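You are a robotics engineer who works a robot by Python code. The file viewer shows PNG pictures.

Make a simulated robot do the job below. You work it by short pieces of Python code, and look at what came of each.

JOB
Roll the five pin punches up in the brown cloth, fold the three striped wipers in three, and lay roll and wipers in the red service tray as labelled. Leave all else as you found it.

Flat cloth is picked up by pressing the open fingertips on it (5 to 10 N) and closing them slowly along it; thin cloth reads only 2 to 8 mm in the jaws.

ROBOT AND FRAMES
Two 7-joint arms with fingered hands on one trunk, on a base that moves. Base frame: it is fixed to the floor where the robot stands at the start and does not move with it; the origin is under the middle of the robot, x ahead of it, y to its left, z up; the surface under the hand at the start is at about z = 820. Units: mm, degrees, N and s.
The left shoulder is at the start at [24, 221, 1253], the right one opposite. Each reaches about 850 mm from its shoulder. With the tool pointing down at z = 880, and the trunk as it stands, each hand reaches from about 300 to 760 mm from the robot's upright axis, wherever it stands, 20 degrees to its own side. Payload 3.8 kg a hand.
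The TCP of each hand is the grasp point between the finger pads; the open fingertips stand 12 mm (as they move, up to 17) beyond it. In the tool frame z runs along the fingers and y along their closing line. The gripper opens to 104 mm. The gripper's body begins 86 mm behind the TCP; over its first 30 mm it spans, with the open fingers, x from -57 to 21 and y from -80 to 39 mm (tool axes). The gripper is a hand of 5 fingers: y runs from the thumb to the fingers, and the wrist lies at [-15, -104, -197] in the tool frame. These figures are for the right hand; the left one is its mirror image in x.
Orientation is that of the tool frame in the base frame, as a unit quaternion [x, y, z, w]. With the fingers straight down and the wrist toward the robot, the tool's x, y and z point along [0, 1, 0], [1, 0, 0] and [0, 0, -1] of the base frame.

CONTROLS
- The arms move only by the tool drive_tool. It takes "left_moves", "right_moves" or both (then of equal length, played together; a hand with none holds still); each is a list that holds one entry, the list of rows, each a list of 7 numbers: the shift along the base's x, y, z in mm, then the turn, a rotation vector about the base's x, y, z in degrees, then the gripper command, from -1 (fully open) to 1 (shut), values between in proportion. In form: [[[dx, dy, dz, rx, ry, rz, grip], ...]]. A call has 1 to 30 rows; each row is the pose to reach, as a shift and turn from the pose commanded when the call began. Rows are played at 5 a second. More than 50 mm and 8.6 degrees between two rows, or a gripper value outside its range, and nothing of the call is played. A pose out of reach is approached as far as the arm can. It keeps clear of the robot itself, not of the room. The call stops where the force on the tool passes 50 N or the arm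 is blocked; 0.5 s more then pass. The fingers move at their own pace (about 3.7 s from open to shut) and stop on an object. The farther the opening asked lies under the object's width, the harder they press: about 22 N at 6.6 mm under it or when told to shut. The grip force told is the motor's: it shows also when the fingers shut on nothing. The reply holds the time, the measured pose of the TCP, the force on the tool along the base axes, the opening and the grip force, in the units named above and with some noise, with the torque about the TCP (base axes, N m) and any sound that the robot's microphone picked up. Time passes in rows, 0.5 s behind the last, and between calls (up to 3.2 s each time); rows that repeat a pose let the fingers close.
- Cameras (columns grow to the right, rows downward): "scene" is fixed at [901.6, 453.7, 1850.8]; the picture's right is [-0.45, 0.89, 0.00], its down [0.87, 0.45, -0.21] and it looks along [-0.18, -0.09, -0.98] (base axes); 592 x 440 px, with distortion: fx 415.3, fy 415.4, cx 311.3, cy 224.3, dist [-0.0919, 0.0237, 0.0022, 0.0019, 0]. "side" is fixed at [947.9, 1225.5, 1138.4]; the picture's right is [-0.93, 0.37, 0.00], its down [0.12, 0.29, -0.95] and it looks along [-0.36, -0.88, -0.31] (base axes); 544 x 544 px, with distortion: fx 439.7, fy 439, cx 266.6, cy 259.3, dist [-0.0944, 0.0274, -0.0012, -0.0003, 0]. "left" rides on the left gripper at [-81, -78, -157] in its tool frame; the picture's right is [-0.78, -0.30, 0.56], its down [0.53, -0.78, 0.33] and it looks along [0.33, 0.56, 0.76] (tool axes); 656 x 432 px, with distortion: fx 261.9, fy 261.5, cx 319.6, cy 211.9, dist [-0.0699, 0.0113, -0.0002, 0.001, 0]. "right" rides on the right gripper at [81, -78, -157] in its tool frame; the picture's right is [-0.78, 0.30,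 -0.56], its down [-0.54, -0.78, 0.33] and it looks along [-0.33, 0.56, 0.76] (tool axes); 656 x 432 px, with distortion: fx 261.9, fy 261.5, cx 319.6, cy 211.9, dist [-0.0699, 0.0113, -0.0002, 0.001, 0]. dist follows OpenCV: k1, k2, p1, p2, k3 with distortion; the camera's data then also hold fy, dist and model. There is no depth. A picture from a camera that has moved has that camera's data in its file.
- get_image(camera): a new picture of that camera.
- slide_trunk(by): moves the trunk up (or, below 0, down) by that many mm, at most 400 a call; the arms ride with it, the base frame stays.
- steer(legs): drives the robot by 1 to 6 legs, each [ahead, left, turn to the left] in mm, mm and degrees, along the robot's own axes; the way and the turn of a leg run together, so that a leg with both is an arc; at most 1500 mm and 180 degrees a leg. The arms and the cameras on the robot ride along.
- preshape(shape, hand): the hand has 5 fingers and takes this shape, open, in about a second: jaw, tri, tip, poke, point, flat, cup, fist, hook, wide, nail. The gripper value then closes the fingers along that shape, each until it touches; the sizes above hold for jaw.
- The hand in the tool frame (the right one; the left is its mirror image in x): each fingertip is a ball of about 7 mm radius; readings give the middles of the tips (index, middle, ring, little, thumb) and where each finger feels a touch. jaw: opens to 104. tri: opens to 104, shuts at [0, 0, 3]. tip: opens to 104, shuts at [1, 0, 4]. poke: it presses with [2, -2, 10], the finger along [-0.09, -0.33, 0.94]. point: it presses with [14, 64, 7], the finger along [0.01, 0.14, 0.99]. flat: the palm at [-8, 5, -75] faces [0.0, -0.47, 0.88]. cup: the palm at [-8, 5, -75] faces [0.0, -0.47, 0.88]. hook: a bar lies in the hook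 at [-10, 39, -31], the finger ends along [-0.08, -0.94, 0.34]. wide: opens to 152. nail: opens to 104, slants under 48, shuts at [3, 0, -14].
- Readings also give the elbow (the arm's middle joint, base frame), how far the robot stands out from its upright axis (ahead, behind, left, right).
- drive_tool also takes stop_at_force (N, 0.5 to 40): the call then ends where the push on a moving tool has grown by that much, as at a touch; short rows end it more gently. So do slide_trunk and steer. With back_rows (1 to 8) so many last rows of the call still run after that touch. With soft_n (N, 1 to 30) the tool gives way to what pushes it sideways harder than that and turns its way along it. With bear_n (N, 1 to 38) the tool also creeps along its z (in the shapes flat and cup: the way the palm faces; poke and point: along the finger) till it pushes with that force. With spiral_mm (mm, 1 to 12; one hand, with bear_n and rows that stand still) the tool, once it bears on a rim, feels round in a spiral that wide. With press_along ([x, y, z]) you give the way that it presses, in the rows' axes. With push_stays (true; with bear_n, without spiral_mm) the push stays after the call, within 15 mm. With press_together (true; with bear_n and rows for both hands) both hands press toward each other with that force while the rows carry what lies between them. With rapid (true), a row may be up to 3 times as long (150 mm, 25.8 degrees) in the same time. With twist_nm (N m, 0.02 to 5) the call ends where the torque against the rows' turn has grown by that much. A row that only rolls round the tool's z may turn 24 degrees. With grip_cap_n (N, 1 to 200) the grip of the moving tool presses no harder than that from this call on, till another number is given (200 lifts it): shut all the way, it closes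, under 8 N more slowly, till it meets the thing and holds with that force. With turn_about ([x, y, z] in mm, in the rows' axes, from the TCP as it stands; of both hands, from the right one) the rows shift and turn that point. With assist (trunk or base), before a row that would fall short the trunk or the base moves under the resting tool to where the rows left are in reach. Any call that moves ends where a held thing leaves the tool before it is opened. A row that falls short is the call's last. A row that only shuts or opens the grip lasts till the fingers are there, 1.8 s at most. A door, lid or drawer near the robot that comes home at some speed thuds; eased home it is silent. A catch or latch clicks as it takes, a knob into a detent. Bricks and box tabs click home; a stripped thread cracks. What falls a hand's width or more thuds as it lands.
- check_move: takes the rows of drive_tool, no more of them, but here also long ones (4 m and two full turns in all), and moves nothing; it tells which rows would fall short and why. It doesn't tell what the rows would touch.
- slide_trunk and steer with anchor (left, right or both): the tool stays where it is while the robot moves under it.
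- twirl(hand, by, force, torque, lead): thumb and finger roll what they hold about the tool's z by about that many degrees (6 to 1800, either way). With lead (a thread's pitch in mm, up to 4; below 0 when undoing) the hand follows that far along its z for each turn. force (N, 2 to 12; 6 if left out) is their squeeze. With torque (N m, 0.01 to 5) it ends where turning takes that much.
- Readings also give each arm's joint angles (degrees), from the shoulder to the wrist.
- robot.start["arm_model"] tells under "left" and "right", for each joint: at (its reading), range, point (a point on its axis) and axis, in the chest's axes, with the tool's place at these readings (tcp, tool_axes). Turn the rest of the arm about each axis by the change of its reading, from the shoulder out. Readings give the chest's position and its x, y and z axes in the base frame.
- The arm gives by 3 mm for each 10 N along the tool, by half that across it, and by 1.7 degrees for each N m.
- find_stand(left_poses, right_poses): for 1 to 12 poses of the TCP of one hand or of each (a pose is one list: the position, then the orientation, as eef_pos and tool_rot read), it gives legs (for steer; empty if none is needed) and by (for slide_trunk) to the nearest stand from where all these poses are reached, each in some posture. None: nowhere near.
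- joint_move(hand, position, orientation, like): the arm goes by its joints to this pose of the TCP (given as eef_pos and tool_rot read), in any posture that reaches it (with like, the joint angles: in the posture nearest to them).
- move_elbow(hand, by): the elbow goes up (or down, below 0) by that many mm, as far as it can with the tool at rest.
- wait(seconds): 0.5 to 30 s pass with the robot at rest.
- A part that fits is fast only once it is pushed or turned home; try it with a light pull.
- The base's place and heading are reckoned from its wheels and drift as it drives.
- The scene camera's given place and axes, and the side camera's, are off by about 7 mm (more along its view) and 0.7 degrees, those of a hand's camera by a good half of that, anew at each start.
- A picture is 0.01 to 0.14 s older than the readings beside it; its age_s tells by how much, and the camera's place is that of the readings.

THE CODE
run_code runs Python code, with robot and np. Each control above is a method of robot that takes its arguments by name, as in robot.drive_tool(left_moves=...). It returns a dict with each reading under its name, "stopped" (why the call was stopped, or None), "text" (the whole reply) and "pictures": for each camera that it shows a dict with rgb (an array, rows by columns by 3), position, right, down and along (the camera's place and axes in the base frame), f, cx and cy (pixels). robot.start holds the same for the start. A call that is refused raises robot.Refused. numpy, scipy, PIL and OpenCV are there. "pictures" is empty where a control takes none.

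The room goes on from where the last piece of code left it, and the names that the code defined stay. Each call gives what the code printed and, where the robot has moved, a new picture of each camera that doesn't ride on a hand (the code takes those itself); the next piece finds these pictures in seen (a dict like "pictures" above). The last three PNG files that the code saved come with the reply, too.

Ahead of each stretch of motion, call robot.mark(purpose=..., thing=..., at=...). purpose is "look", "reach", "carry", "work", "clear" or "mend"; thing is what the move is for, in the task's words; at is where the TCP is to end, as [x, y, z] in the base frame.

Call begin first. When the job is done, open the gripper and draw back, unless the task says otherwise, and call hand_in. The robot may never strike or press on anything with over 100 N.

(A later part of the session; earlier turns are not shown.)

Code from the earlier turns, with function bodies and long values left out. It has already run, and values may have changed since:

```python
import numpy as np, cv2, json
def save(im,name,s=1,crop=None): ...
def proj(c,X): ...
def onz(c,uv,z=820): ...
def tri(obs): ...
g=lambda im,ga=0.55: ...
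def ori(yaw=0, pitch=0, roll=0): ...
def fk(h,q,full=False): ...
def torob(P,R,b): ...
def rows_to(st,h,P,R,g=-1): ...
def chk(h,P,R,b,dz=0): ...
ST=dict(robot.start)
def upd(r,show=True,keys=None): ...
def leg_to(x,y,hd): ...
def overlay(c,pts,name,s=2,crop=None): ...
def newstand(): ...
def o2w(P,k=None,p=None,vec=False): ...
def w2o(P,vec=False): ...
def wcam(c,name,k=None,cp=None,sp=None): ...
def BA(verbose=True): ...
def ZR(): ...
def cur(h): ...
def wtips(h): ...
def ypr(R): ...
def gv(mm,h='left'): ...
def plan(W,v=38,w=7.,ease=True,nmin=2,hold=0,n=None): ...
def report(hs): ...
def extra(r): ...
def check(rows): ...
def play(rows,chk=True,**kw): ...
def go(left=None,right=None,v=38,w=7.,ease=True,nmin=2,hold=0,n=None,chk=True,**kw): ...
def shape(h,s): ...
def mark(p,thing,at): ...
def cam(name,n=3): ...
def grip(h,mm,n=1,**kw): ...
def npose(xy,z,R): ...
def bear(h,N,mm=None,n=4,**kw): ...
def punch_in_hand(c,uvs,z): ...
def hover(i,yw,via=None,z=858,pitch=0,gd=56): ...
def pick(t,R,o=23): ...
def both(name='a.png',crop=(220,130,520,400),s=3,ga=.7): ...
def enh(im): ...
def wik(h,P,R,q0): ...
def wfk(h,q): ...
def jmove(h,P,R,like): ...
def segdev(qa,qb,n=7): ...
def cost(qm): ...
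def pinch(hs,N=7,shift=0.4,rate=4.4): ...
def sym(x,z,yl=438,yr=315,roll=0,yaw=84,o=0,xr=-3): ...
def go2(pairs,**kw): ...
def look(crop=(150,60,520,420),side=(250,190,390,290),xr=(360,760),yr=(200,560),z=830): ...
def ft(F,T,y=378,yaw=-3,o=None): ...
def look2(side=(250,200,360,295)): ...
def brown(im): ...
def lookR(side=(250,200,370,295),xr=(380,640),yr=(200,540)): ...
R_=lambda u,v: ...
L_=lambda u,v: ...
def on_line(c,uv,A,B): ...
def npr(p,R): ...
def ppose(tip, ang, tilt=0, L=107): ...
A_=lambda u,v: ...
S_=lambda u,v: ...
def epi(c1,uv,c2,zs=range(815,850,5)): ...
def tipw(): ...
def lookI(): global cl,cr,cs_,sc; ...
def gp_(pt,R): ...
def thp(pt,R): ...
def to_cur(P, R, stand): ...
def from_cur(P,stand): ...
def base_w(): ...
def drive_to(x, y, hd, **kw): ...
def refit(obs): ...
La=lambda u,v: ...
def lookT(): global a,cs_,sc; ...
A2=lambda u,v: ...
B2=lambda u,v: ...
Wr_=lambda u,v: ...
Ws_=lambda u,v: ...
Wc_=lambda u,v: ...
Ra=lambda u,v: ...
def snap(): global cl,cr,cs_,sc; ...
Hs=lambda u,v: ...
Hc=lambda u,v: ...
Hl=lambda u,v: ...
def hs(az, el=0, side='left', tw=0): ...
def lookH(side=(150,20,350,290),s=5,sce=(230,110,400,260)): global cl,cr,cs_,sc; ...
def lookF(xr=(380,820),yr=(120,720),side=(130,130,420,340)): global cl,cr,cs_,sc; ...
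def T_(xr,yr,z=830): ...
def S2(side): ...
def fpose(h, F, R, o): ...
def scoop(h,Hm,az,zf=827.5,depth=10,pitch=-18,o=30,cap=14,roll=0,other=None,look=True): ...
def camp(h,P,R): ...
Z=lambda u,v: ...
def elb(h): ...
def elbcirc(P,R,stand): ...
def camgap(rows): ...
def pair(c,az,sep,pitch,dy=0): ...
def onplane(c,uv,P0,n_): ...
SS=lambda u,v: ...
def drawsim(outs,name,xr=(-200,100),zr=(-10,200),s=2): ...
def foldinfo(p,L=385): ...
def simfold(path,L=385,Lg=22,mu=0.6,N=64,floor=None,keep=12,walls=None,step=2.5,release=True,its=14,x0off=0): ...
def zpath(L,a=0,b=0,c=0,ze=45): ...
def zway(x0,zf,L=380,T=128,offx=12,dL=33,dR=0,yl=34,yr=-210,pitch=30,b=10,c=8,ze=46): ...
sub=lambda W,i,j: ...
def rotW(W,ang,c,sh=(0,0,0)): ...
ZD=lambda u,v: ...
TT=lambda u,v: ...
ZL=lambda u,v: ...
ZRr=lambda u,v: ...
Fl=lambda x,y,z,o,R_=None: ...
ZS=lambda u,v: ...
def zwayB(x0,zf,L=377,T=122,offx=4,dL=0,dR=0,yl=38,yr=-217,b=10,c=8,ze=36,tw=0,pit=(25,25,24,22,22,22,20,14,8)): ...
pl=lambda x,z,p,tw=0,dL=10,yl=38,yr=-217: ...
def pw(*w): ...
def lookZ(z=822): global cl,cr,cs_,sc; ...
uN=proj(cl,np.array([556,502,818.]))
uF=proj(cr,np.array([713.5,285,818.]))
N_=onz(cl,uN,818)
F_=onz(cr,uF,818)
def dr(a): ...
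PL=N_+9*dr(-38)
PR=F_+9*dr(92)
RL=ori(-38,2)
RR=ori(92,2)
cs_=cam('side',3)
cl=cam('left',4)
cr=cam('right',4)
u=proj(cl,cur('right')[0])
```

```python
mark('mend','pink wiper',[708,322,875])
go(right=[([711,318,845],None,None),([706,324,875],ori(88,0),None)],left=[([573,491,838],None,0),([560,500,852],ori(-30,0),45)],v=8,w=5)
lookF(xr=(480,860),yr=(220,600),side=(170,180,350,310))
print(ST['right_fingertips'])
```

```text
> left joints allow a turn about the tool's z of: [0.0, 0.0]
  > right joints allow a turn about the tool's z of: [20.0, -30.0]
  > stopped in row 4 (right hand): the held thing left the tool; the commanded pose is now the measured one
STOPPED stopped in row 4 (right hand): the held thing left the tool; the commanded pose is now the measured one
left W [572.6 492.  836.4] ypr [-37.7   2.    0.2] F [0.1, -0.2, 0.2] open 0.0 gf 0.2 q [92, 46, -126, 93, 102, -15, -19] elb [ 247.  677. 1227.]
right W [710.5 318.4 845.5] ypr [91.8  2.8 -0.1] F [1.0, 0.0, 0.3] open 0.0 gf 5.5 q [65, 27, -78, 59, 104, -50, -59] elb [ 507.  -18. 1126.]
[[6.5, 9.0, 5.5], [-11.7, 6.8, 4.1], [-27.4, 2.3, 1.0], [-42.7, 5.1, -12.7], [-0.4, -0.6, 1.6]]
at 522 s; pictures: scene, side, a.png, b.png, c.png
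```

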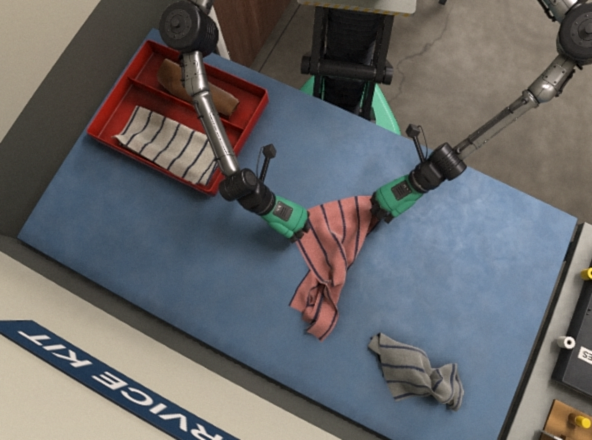

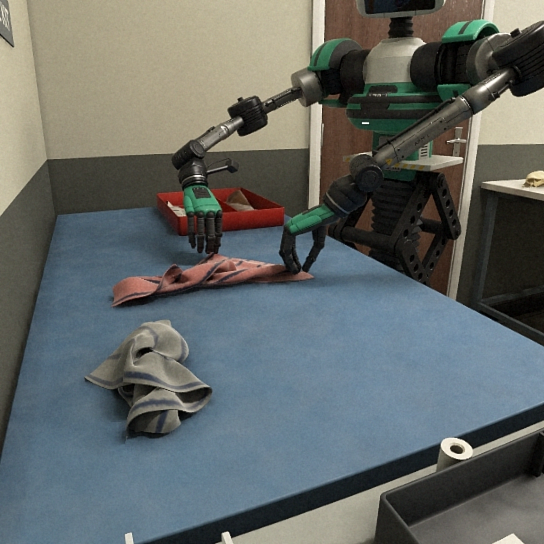

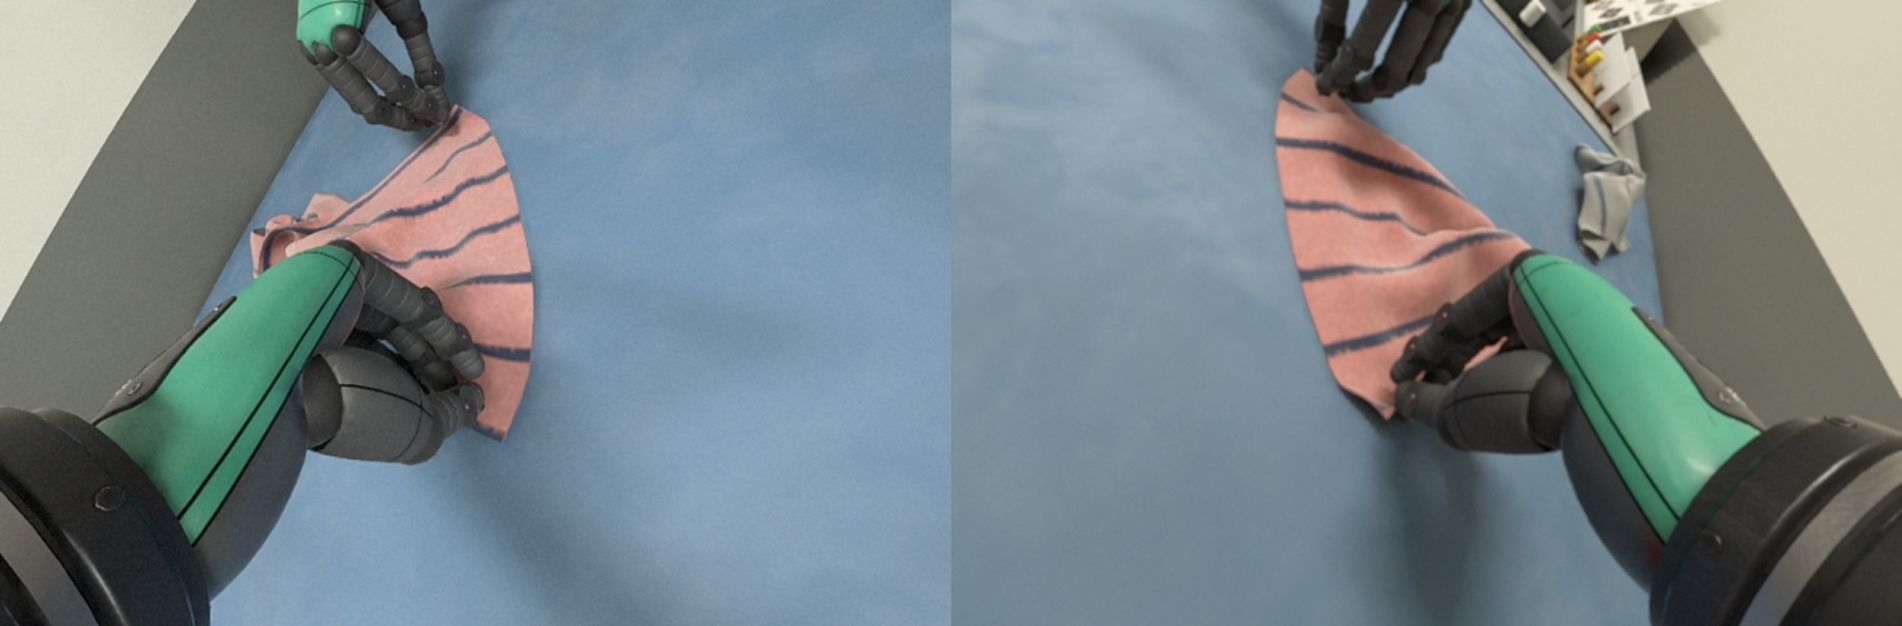

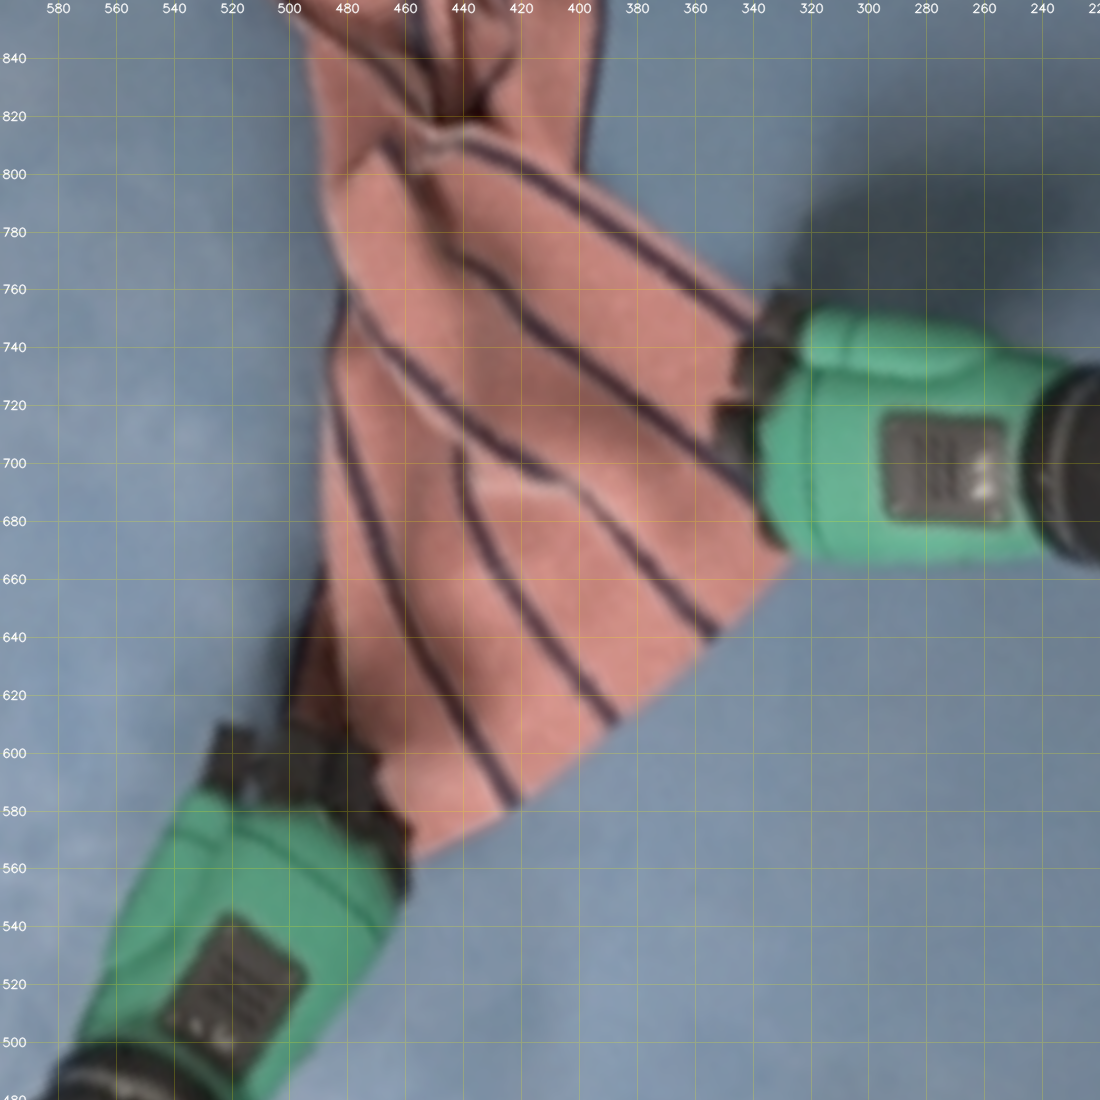

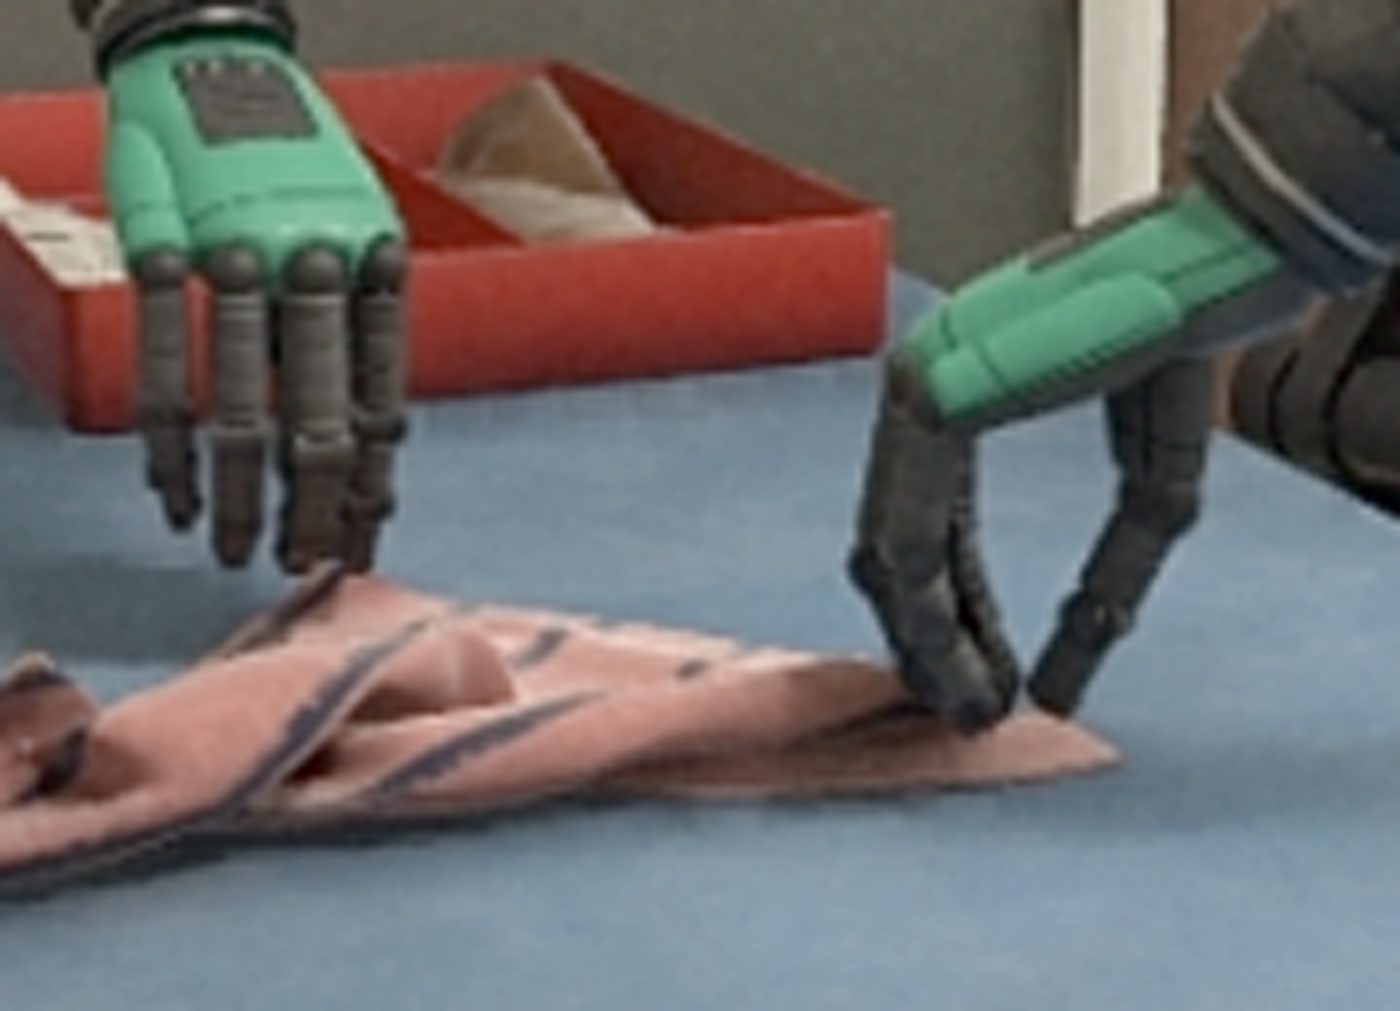

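```python
cl=cam('left',4); cr=cam('right',4); cs_=cam('side',4)
save(g(cr['rgb'],.6),'a.png',10,crop=(240,215,370,315))
save(g(cl['rgb'],.6),'b.png',10,crop=(260,40,380,130))
print(wtips('right'))
```

```text
[[703.7 327.5 840.4]
 [722.  325.8 841.7]
 [737.8 321.7 844.6]
 [753.  324.3 858.5]
 [710.9 317.9 843.9]]
at 522 s; pictures: a.png, b.png
```

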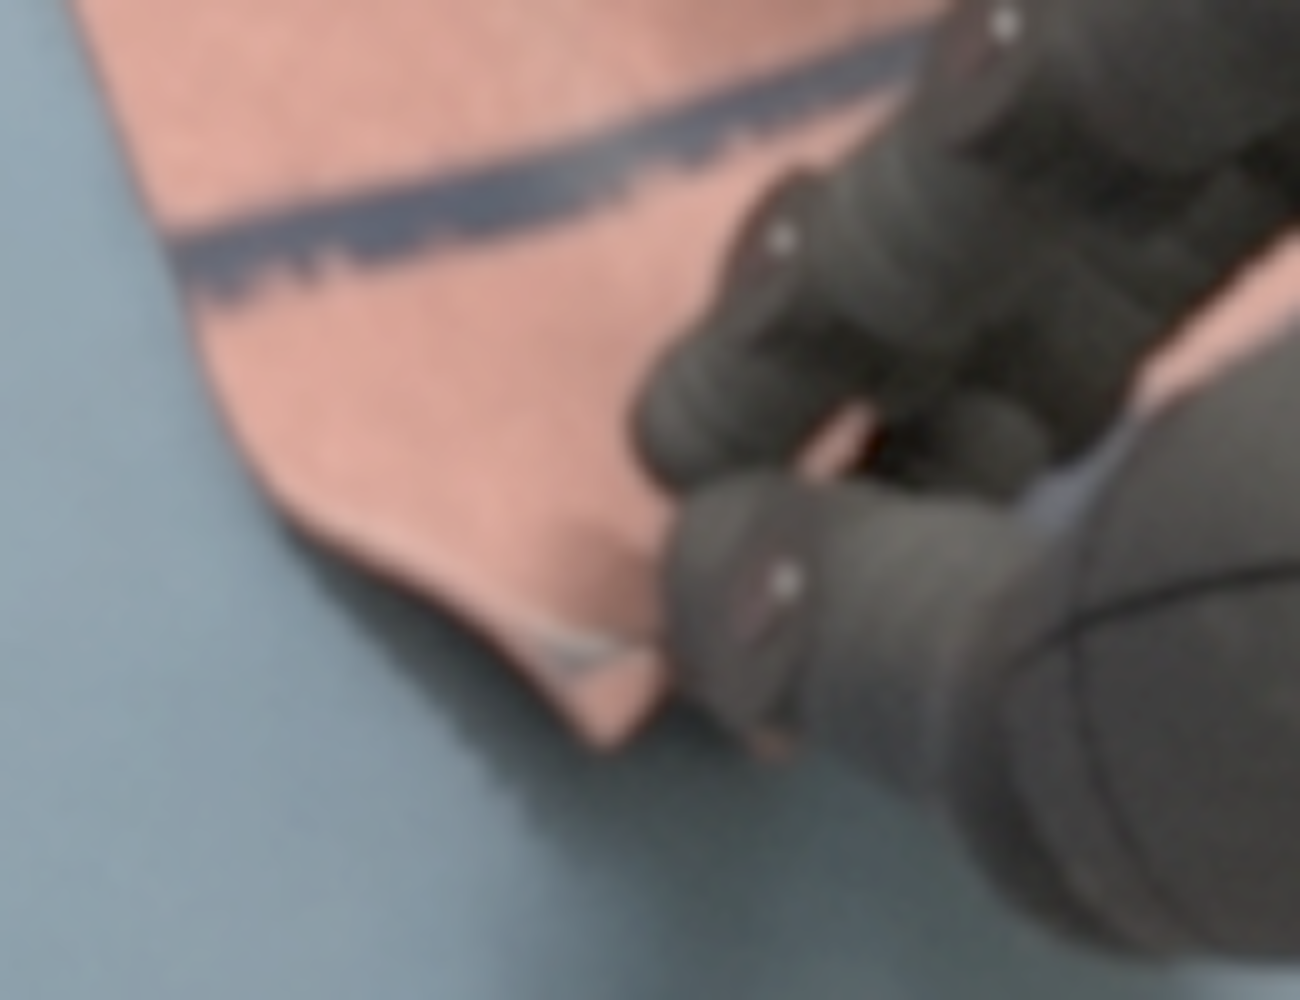

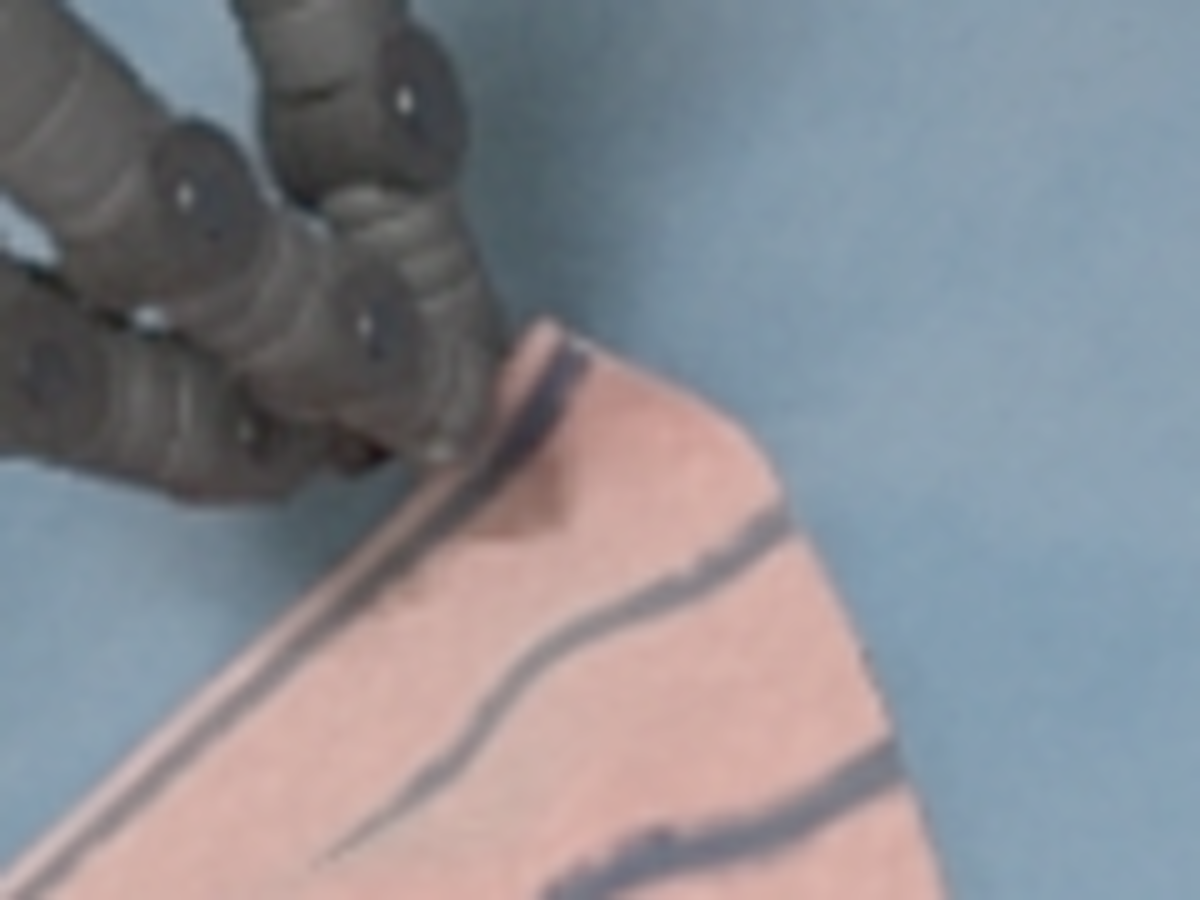

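```python
print('stripe end',tri([(cr,(294.5,279)),(cl,(317.5,74))]))
print('peak/tip',tri([(cr,(300,289.5)),(cl,(314.3,71.5))]))
print('peak/ridge',tri([(cr,(303,280)),(cl,(314.3,71.5))]))
print('hem bend',tri([(cr,(267,265)),(cl,(334,82))]))
print('stripe2',tri([(cr,(257.5,241.5)),(cl,(338.5,91))]))
for z in (818,825,832): print(z,onz(cr,(300,289.5),z),onz(cr,(316.5,289.5),z))
print('N',[onz(cl,(503/1.45,440/1.45),z) for z in (818,822)], tri([(cl,(503/1.45,440/1.45)),(cr,((1303-951)/1.45,68/1.45))]))
overlay(dict(cs_,rgb=g(cs_['rgb'],.7)),{'':[708,308,835]},'c.png',s=14,crop=(180,235,260,285))
```

```text
stripe end (array([704.9, 306.8, 828.4]), [array([-1.1,  0.2]), array([-0.7,  0.1])])
peak/tip (array([712.6, 302.3, 828.4]), [array([-0.4,  0.1]), array([-0.3,  0. ])])
peak/ridge (array([708.5, 306.8, 832.7]), [array([-2.8,  0.6]), array([-1.8,  0.1])])
hem bend (array([684.6, 310. , 817.2]), [array([-1. ,  0.2]), array([-0.6,  0.1])])
stripe2 (array([670. , 322.7, 816.8]), [array([-0.6,  0.1]), array([-0.4,  0.1])])
818 [718.  306.8 818. ] [732.1 313.9 818. ]
825 [714.6 303.9 825. ] [728.1 310.8 825. ]
832 [711.2 301.1 832. ] [724.2 307.7 832. ]
N [array([550.5, 508. , 818. ]), array([548.3, 507.2, 822. ])] (array([552.8, 508.9, 814.4]), [array([-0.6,  0. ]), array([-0.4,  0. ])])
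at 522 s; pictures: c.png
```

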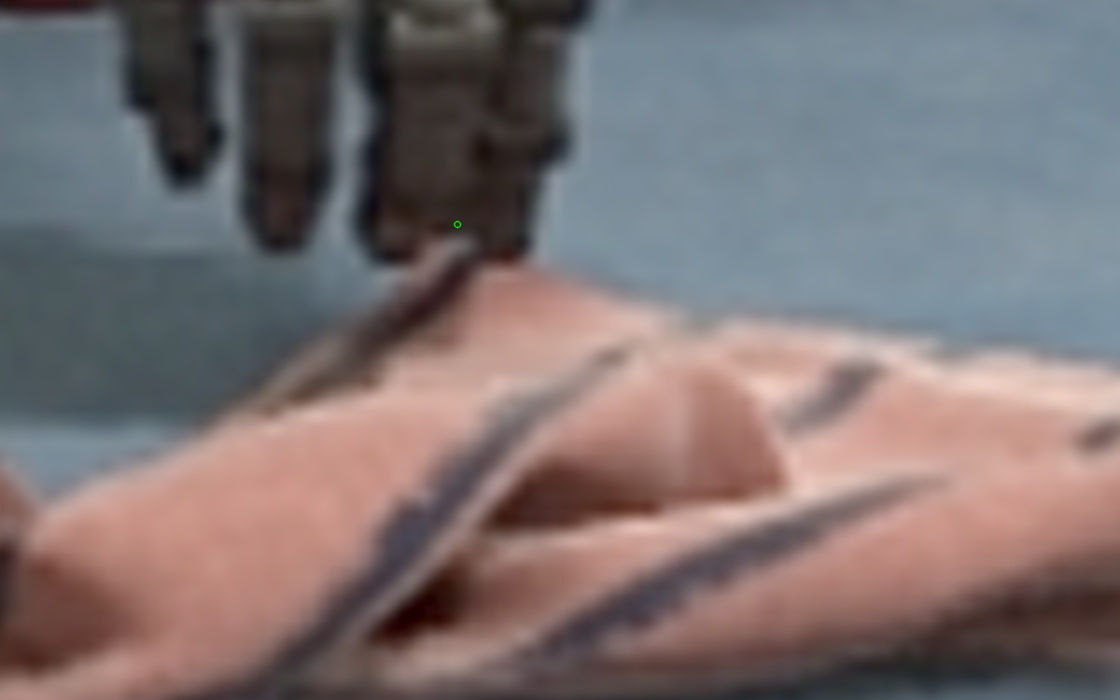

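```python
mark('reach','pink wiper',[710,314,830])
RR=ori(92,8)
go(right=[([711,312,851],ori(92,5),10),([711.5,305,846],RR,28),([711.5,305,831.8],RR,28)],
   left=[([568,496,850],ori(-30,1),8),([556,505,864],ori(-15,0),24),([545,512,872],ori(0,0),32)],v=7,w=5,hold=1)
cl=cam('left',2); cr=cam('right',2)
save(np.hstack([g(cl['rgb'],.7)[0:230,300:520],g(cr['rgb'],.7)[150:380,190:410]]),'a.png',4)
print(wtips('right'))
```

```text
> right_touch: [-, -, -, -, [4.7, -25.0, 11.8]]
  > left joints allow a turn about the tool's z of: [20.0, -140.0]
  > right joints allow a turn about the tool's z of: [20.0, -30.0]
left W [544.7 511.4 872.8] ypr [-0.1  0.2 -0. ] F [0.0, -0.2, 0.1] open 30.6 gf 0.1 q [83, 57, -110, 113, 37, -43, 64] elb [ 193.  699. 1208.]
right W [711.5 304.5 831.8] ypr [91.9  7.9 -0.3] F [1.3, 0.0, 1.5] open 29.5 gf 0.1 q [60, 29, -73, 58, 108, -49, -68] elb [ 497.  -32. 1110.]
[[704.8 325.4 830.8]
 [721.6 326.6 831. ]
 [739.3 325.7 834.2]
 [752.9 327.  847.9]
 [711.8 282.6 826.3]]
at 524 s; pictures: scene, side, a.png
```

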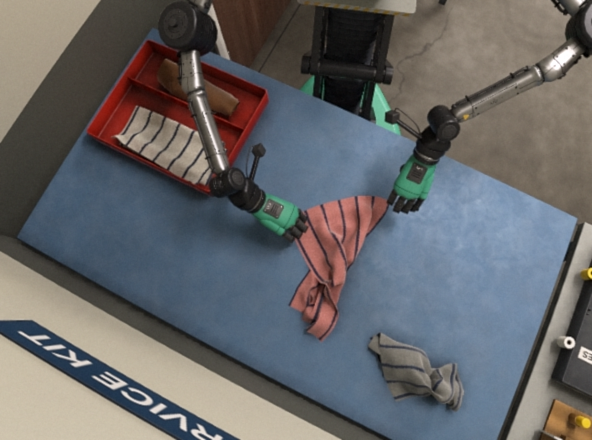

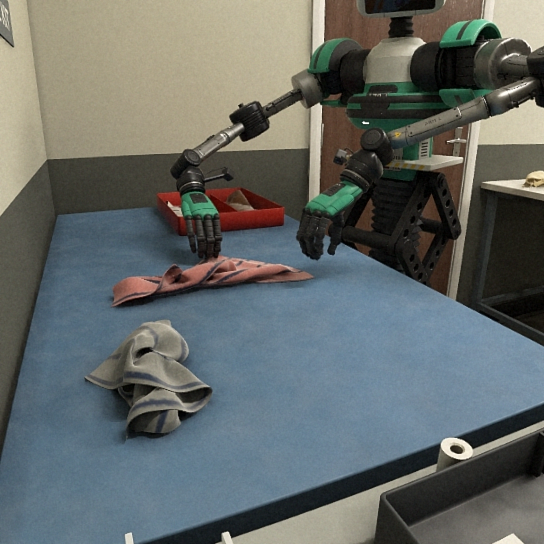

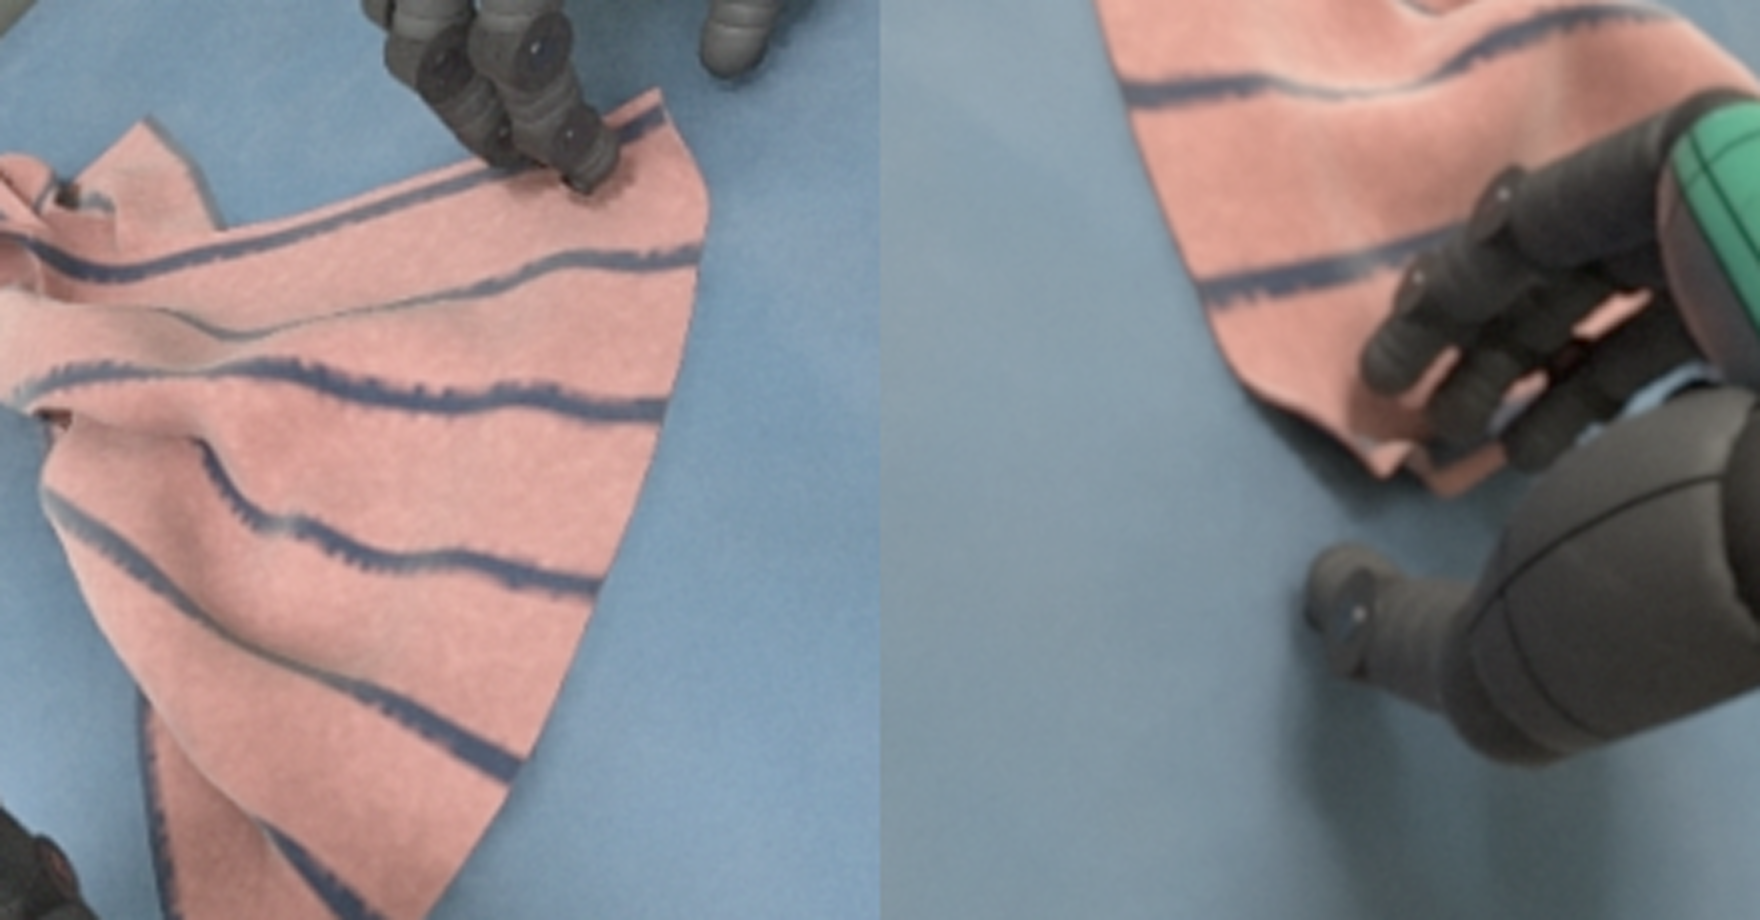

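```python
go(right=[([709.5,315,830.3],RR,0)],n=8,ease=False,hold=3,grip_cap_n=14)
cl=cam('left',2); cr=cam('right',2)
save(np.hstack([g(cl['rgb'],.7)[0:115,400:510],g(cr['rgb'],.7)[210:325,250:360]]),'a.png',8)
print(wtips('right'),ST['right_fingertips'])
```

```text
> left_mean force: [0.06, -0.24, 0.04]
  > right_mean force: [0.99, 0.21, 2.38]
  > right_touch: [-, -, -, -, [3.4, -14.2, 13.4]]
  > right joints allow a turn about the tool's z of: [20.0, -20.0]
right W [709.8 315.4 831.1] ypr [92.   8.   0.4] F [0.3, 0.0, 2.9] open 0.0 gf 13.9 q [60, 27, -73, 56, 108, -49, -68] elb [ 498.  -22. 1109.]
[[704.7 319.6 827.9]
 [720.8 321.9 827. ]
 [738.6 317.2 829.4]
 [751.5 317.9 842.5]
 [709.7 306.7 826. ]] [[5.0, 3.9, 3.8], [-11.2, 5.5, 4.8], [-28.8, 0.6, 1.6], [-41.7, 2.7, -11.4], [0.4, -9.3, 3.8]]
at 527 s; pictures: scene, side, a.png
```

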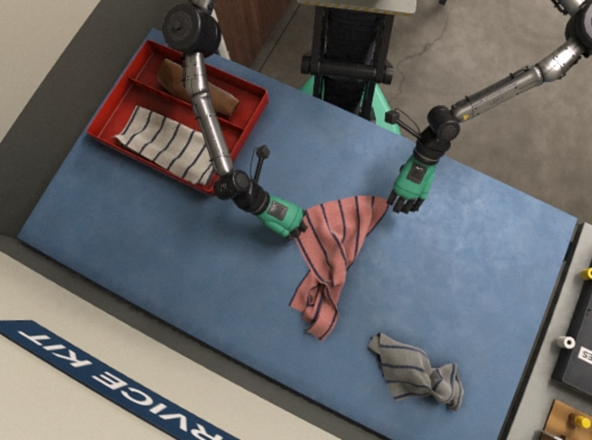

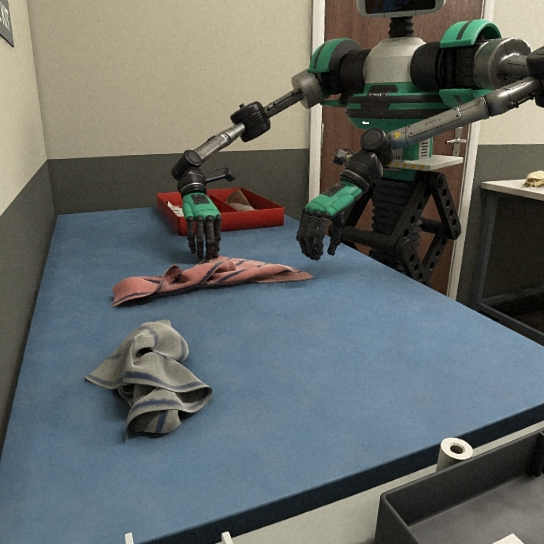

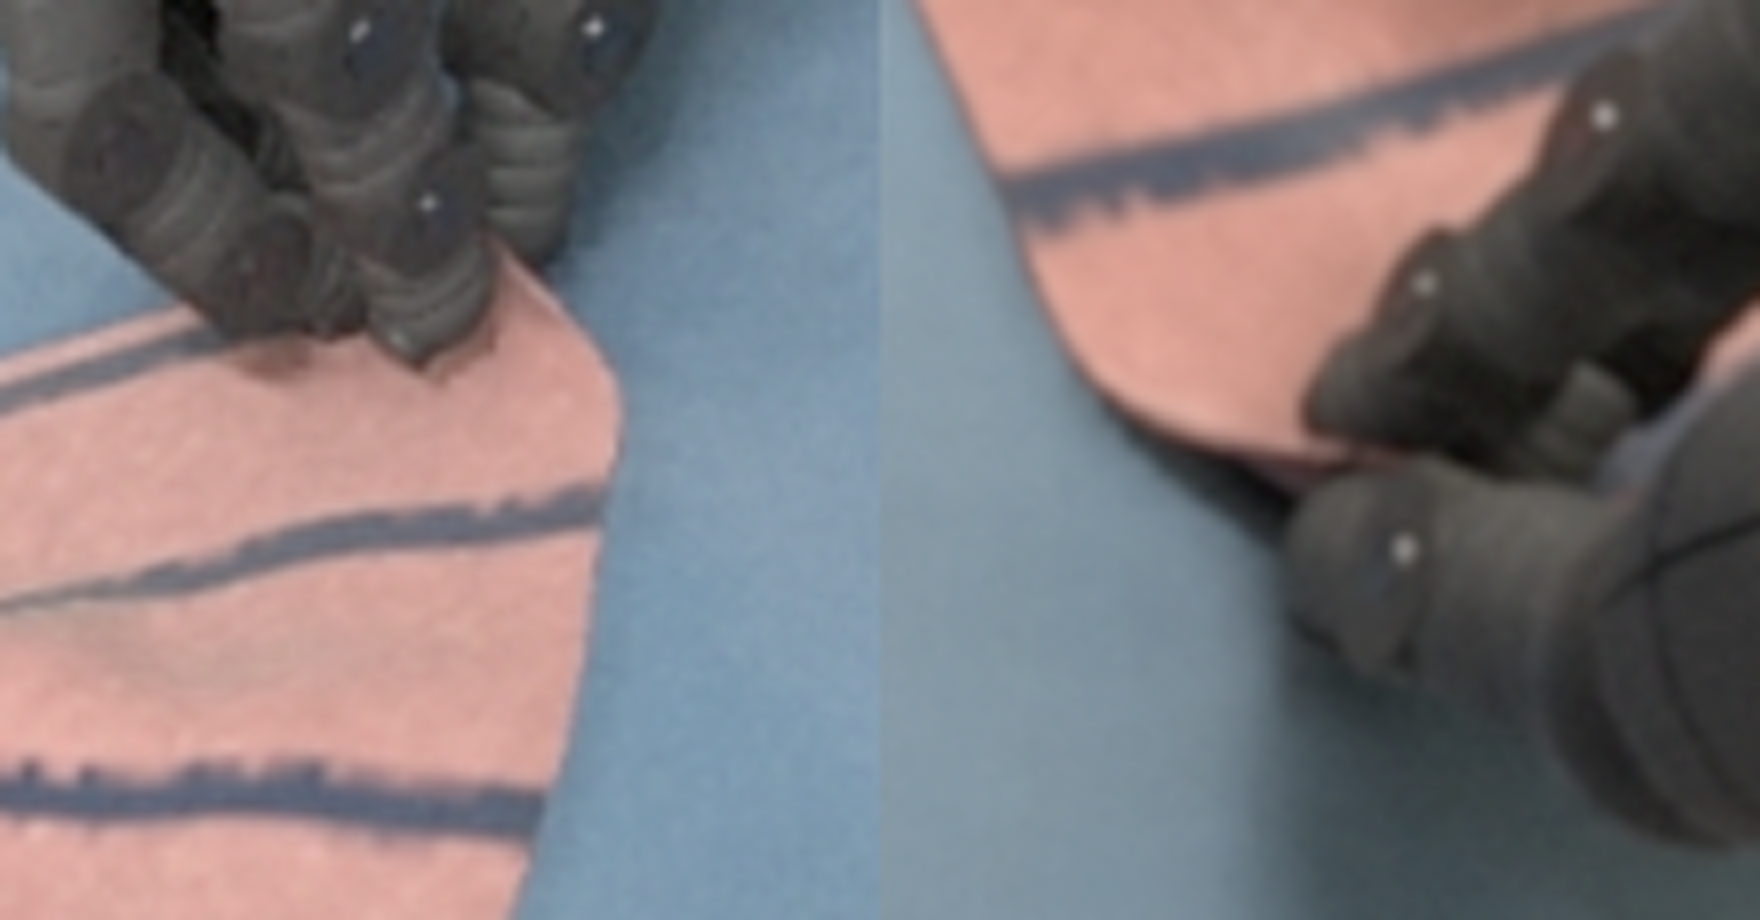

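```python
mark('carry','pink wiper',[660,375,1015])
go(right=[([706,319,860],ori(90,8),None),([688,343,935],ori(78,8),None),([660,375,1015],ori(62,8),None)],v=20,w=5,hold=2)
lookF(xr=(460,900),yr=(240,620),side=(170,130,370,310))
```

```text
> left_mean force: [-0.16, -0.2, 0.0]
  > right_mean force: [0.9, -0.12, 0.27]
  > right joints allow a turn about the tool's z of: [170.0, -110.0]
right W [ 659.9  375.1 1014.8] ypr [62.4  8.3 -0.1] F [1.0, -0.1, 0.1] open 0.0 gf 14.4 q [80, 38, -83, 99, 65, -47, 22] elb [ 522.  -65. 1197.]
at 530 s; pictures: scene, side, a.png, b.png, c.png
```

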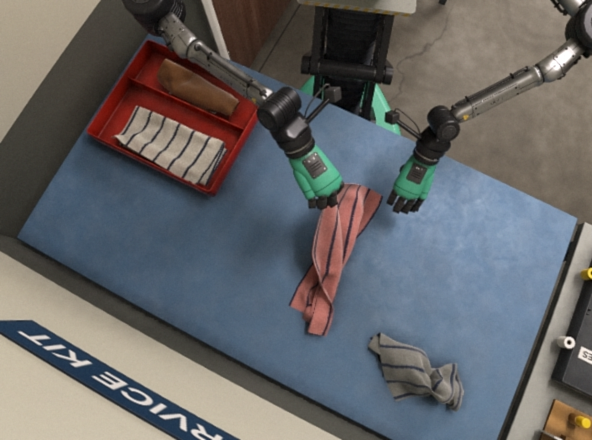

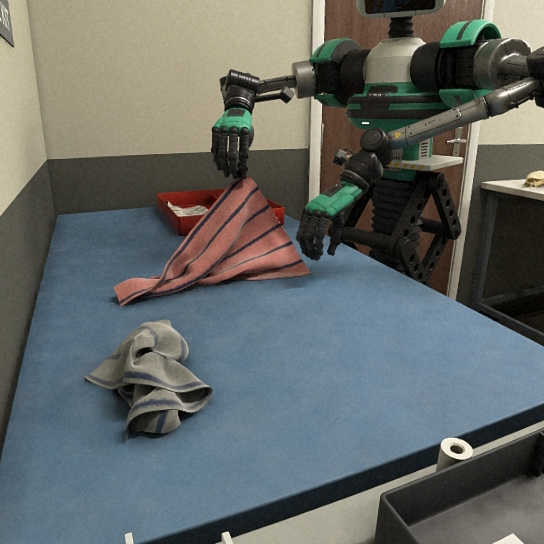

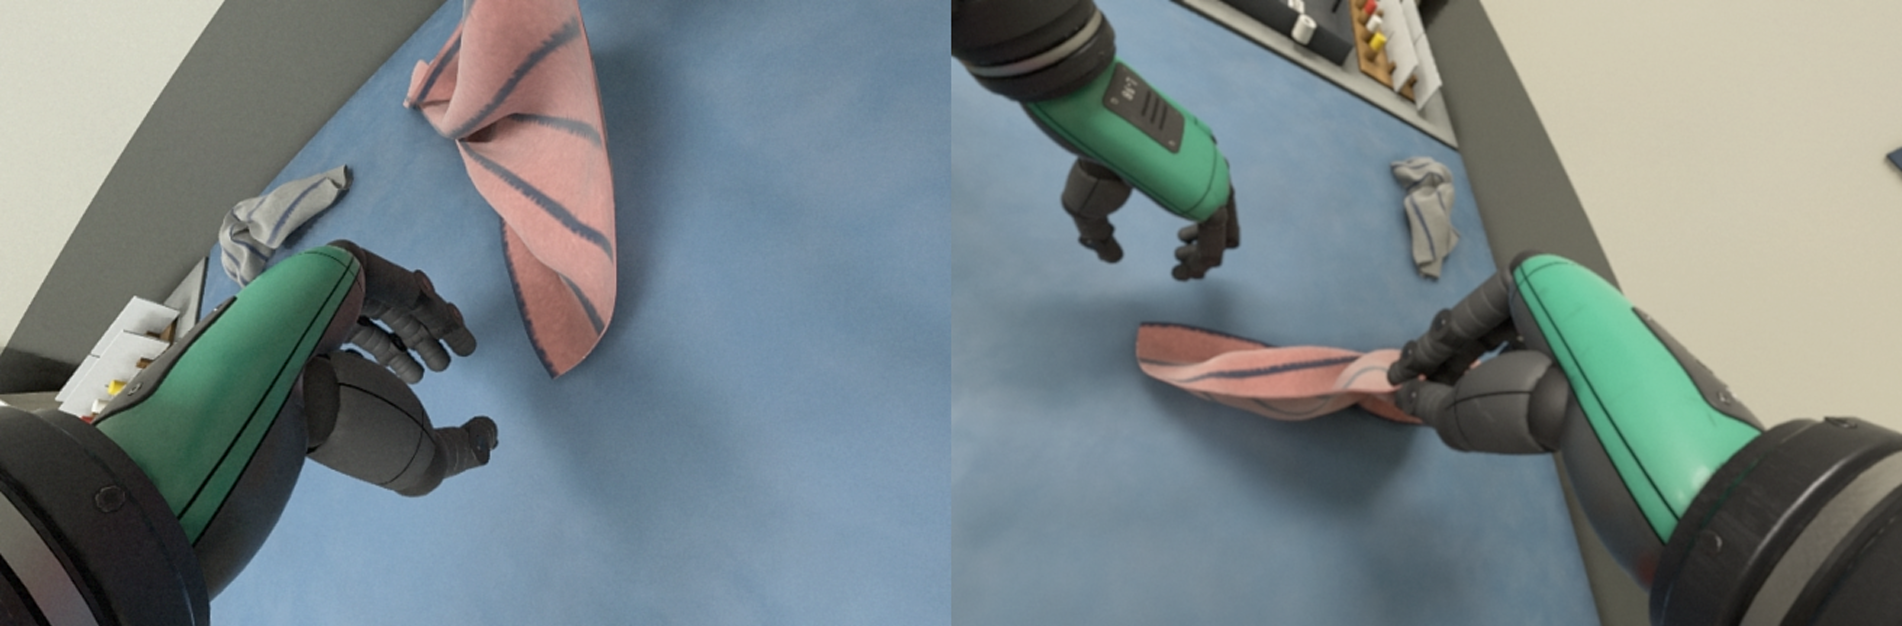

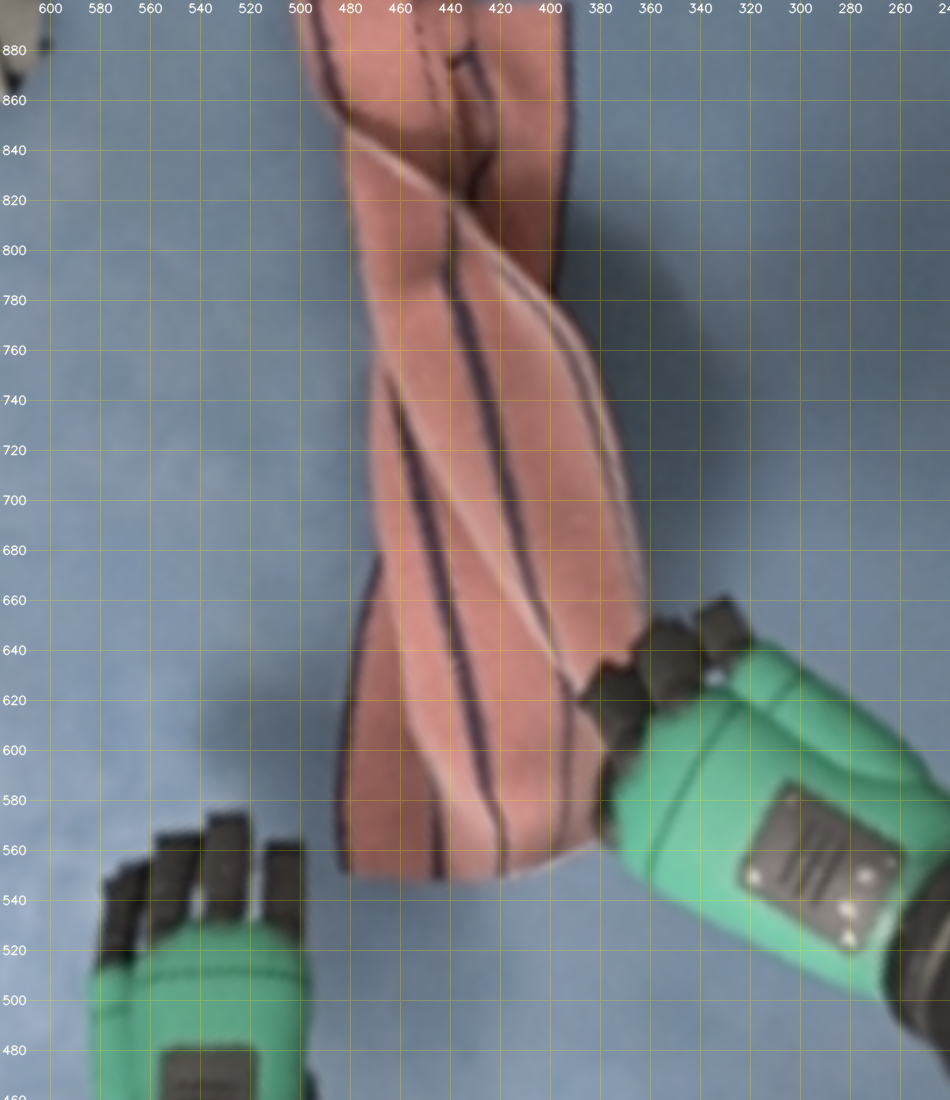

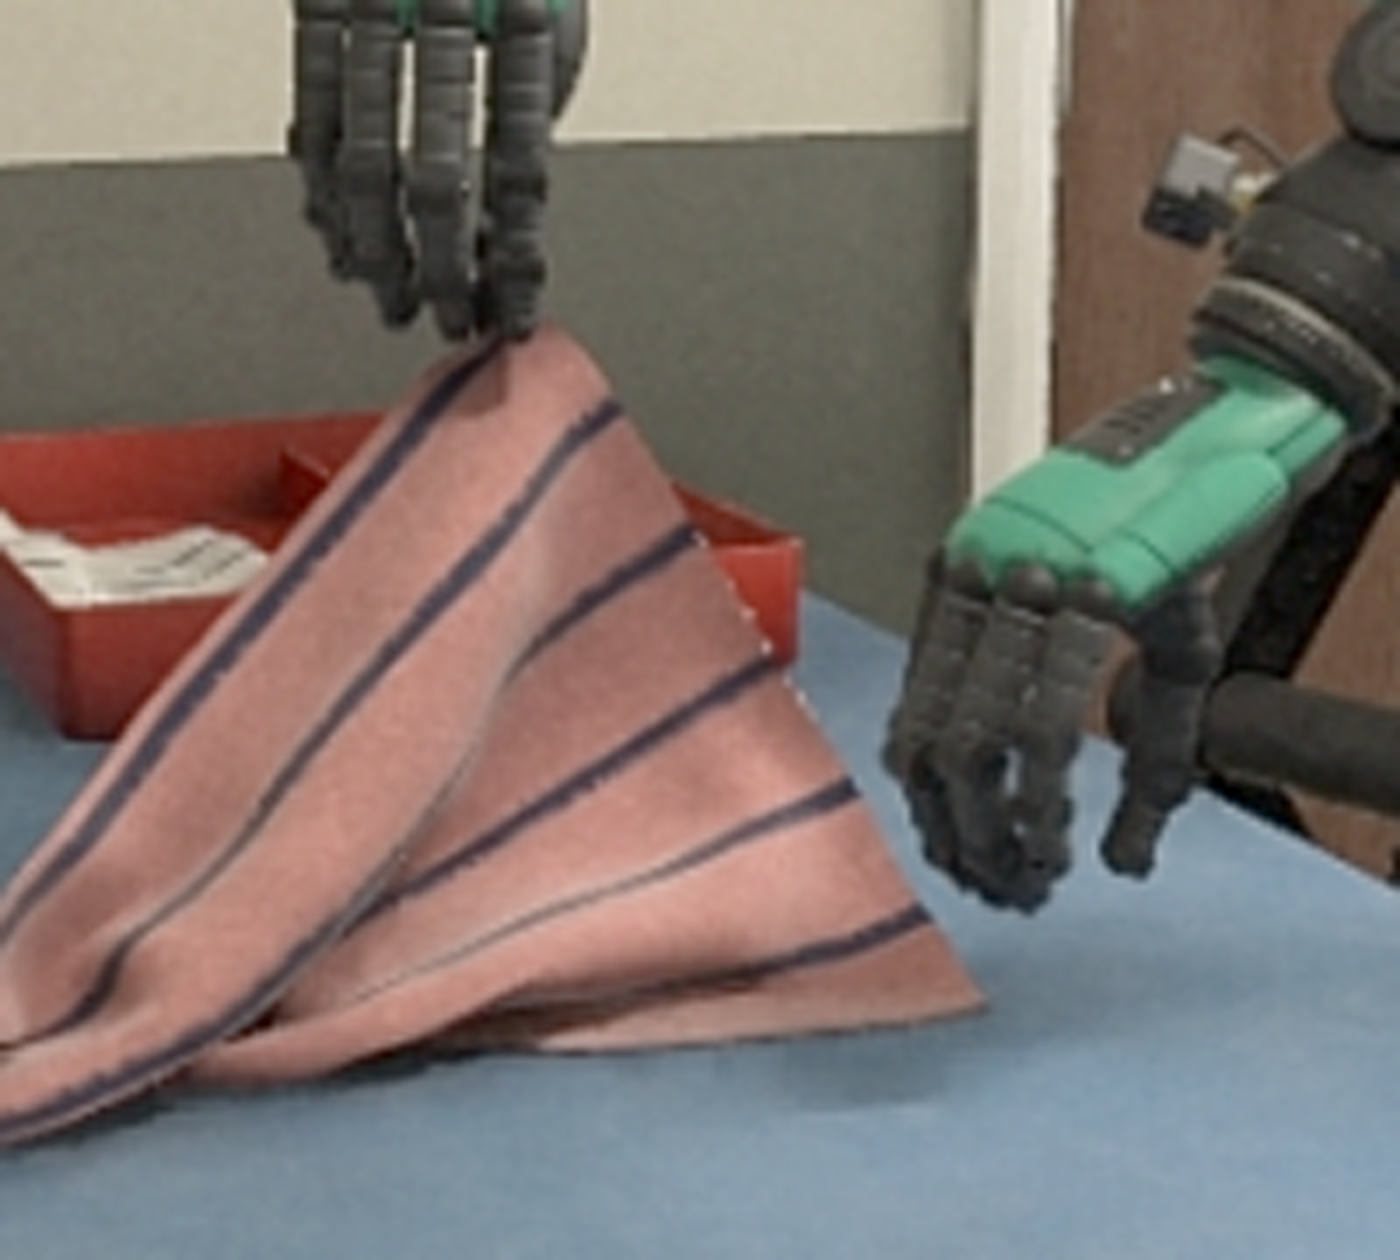

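```python
for rl in (40,-40): print(rl,ori(70,0,rl).apply([0,0,1]))
print('N',tri([(cl,(555/1.45,377/1.45)),(cr,((1141-951)/1.45,323/1.45))]))
for yw in (55,70):
  for rl in (40,-40):
    R=ori(yw,0,rl)
    if R.apply([0,0,1])[0]>0:
        rows=plan({'left':[([520,480,885],R,30),([565,455,860],R,30)]})
        print(yw,rl,check(rows))
```

```text
40 [-0.6  0.2 -0.8]
-40 [ 0.6 -0.2 -0.8]
N (array([549. , 486.7, 809.8]), [array([-1. , -0.1]), array([-0.5,  0.6])])
55 -40 every row is in reach
70 -40 every row is in reach
at 530 s; pictures: scene, side
```

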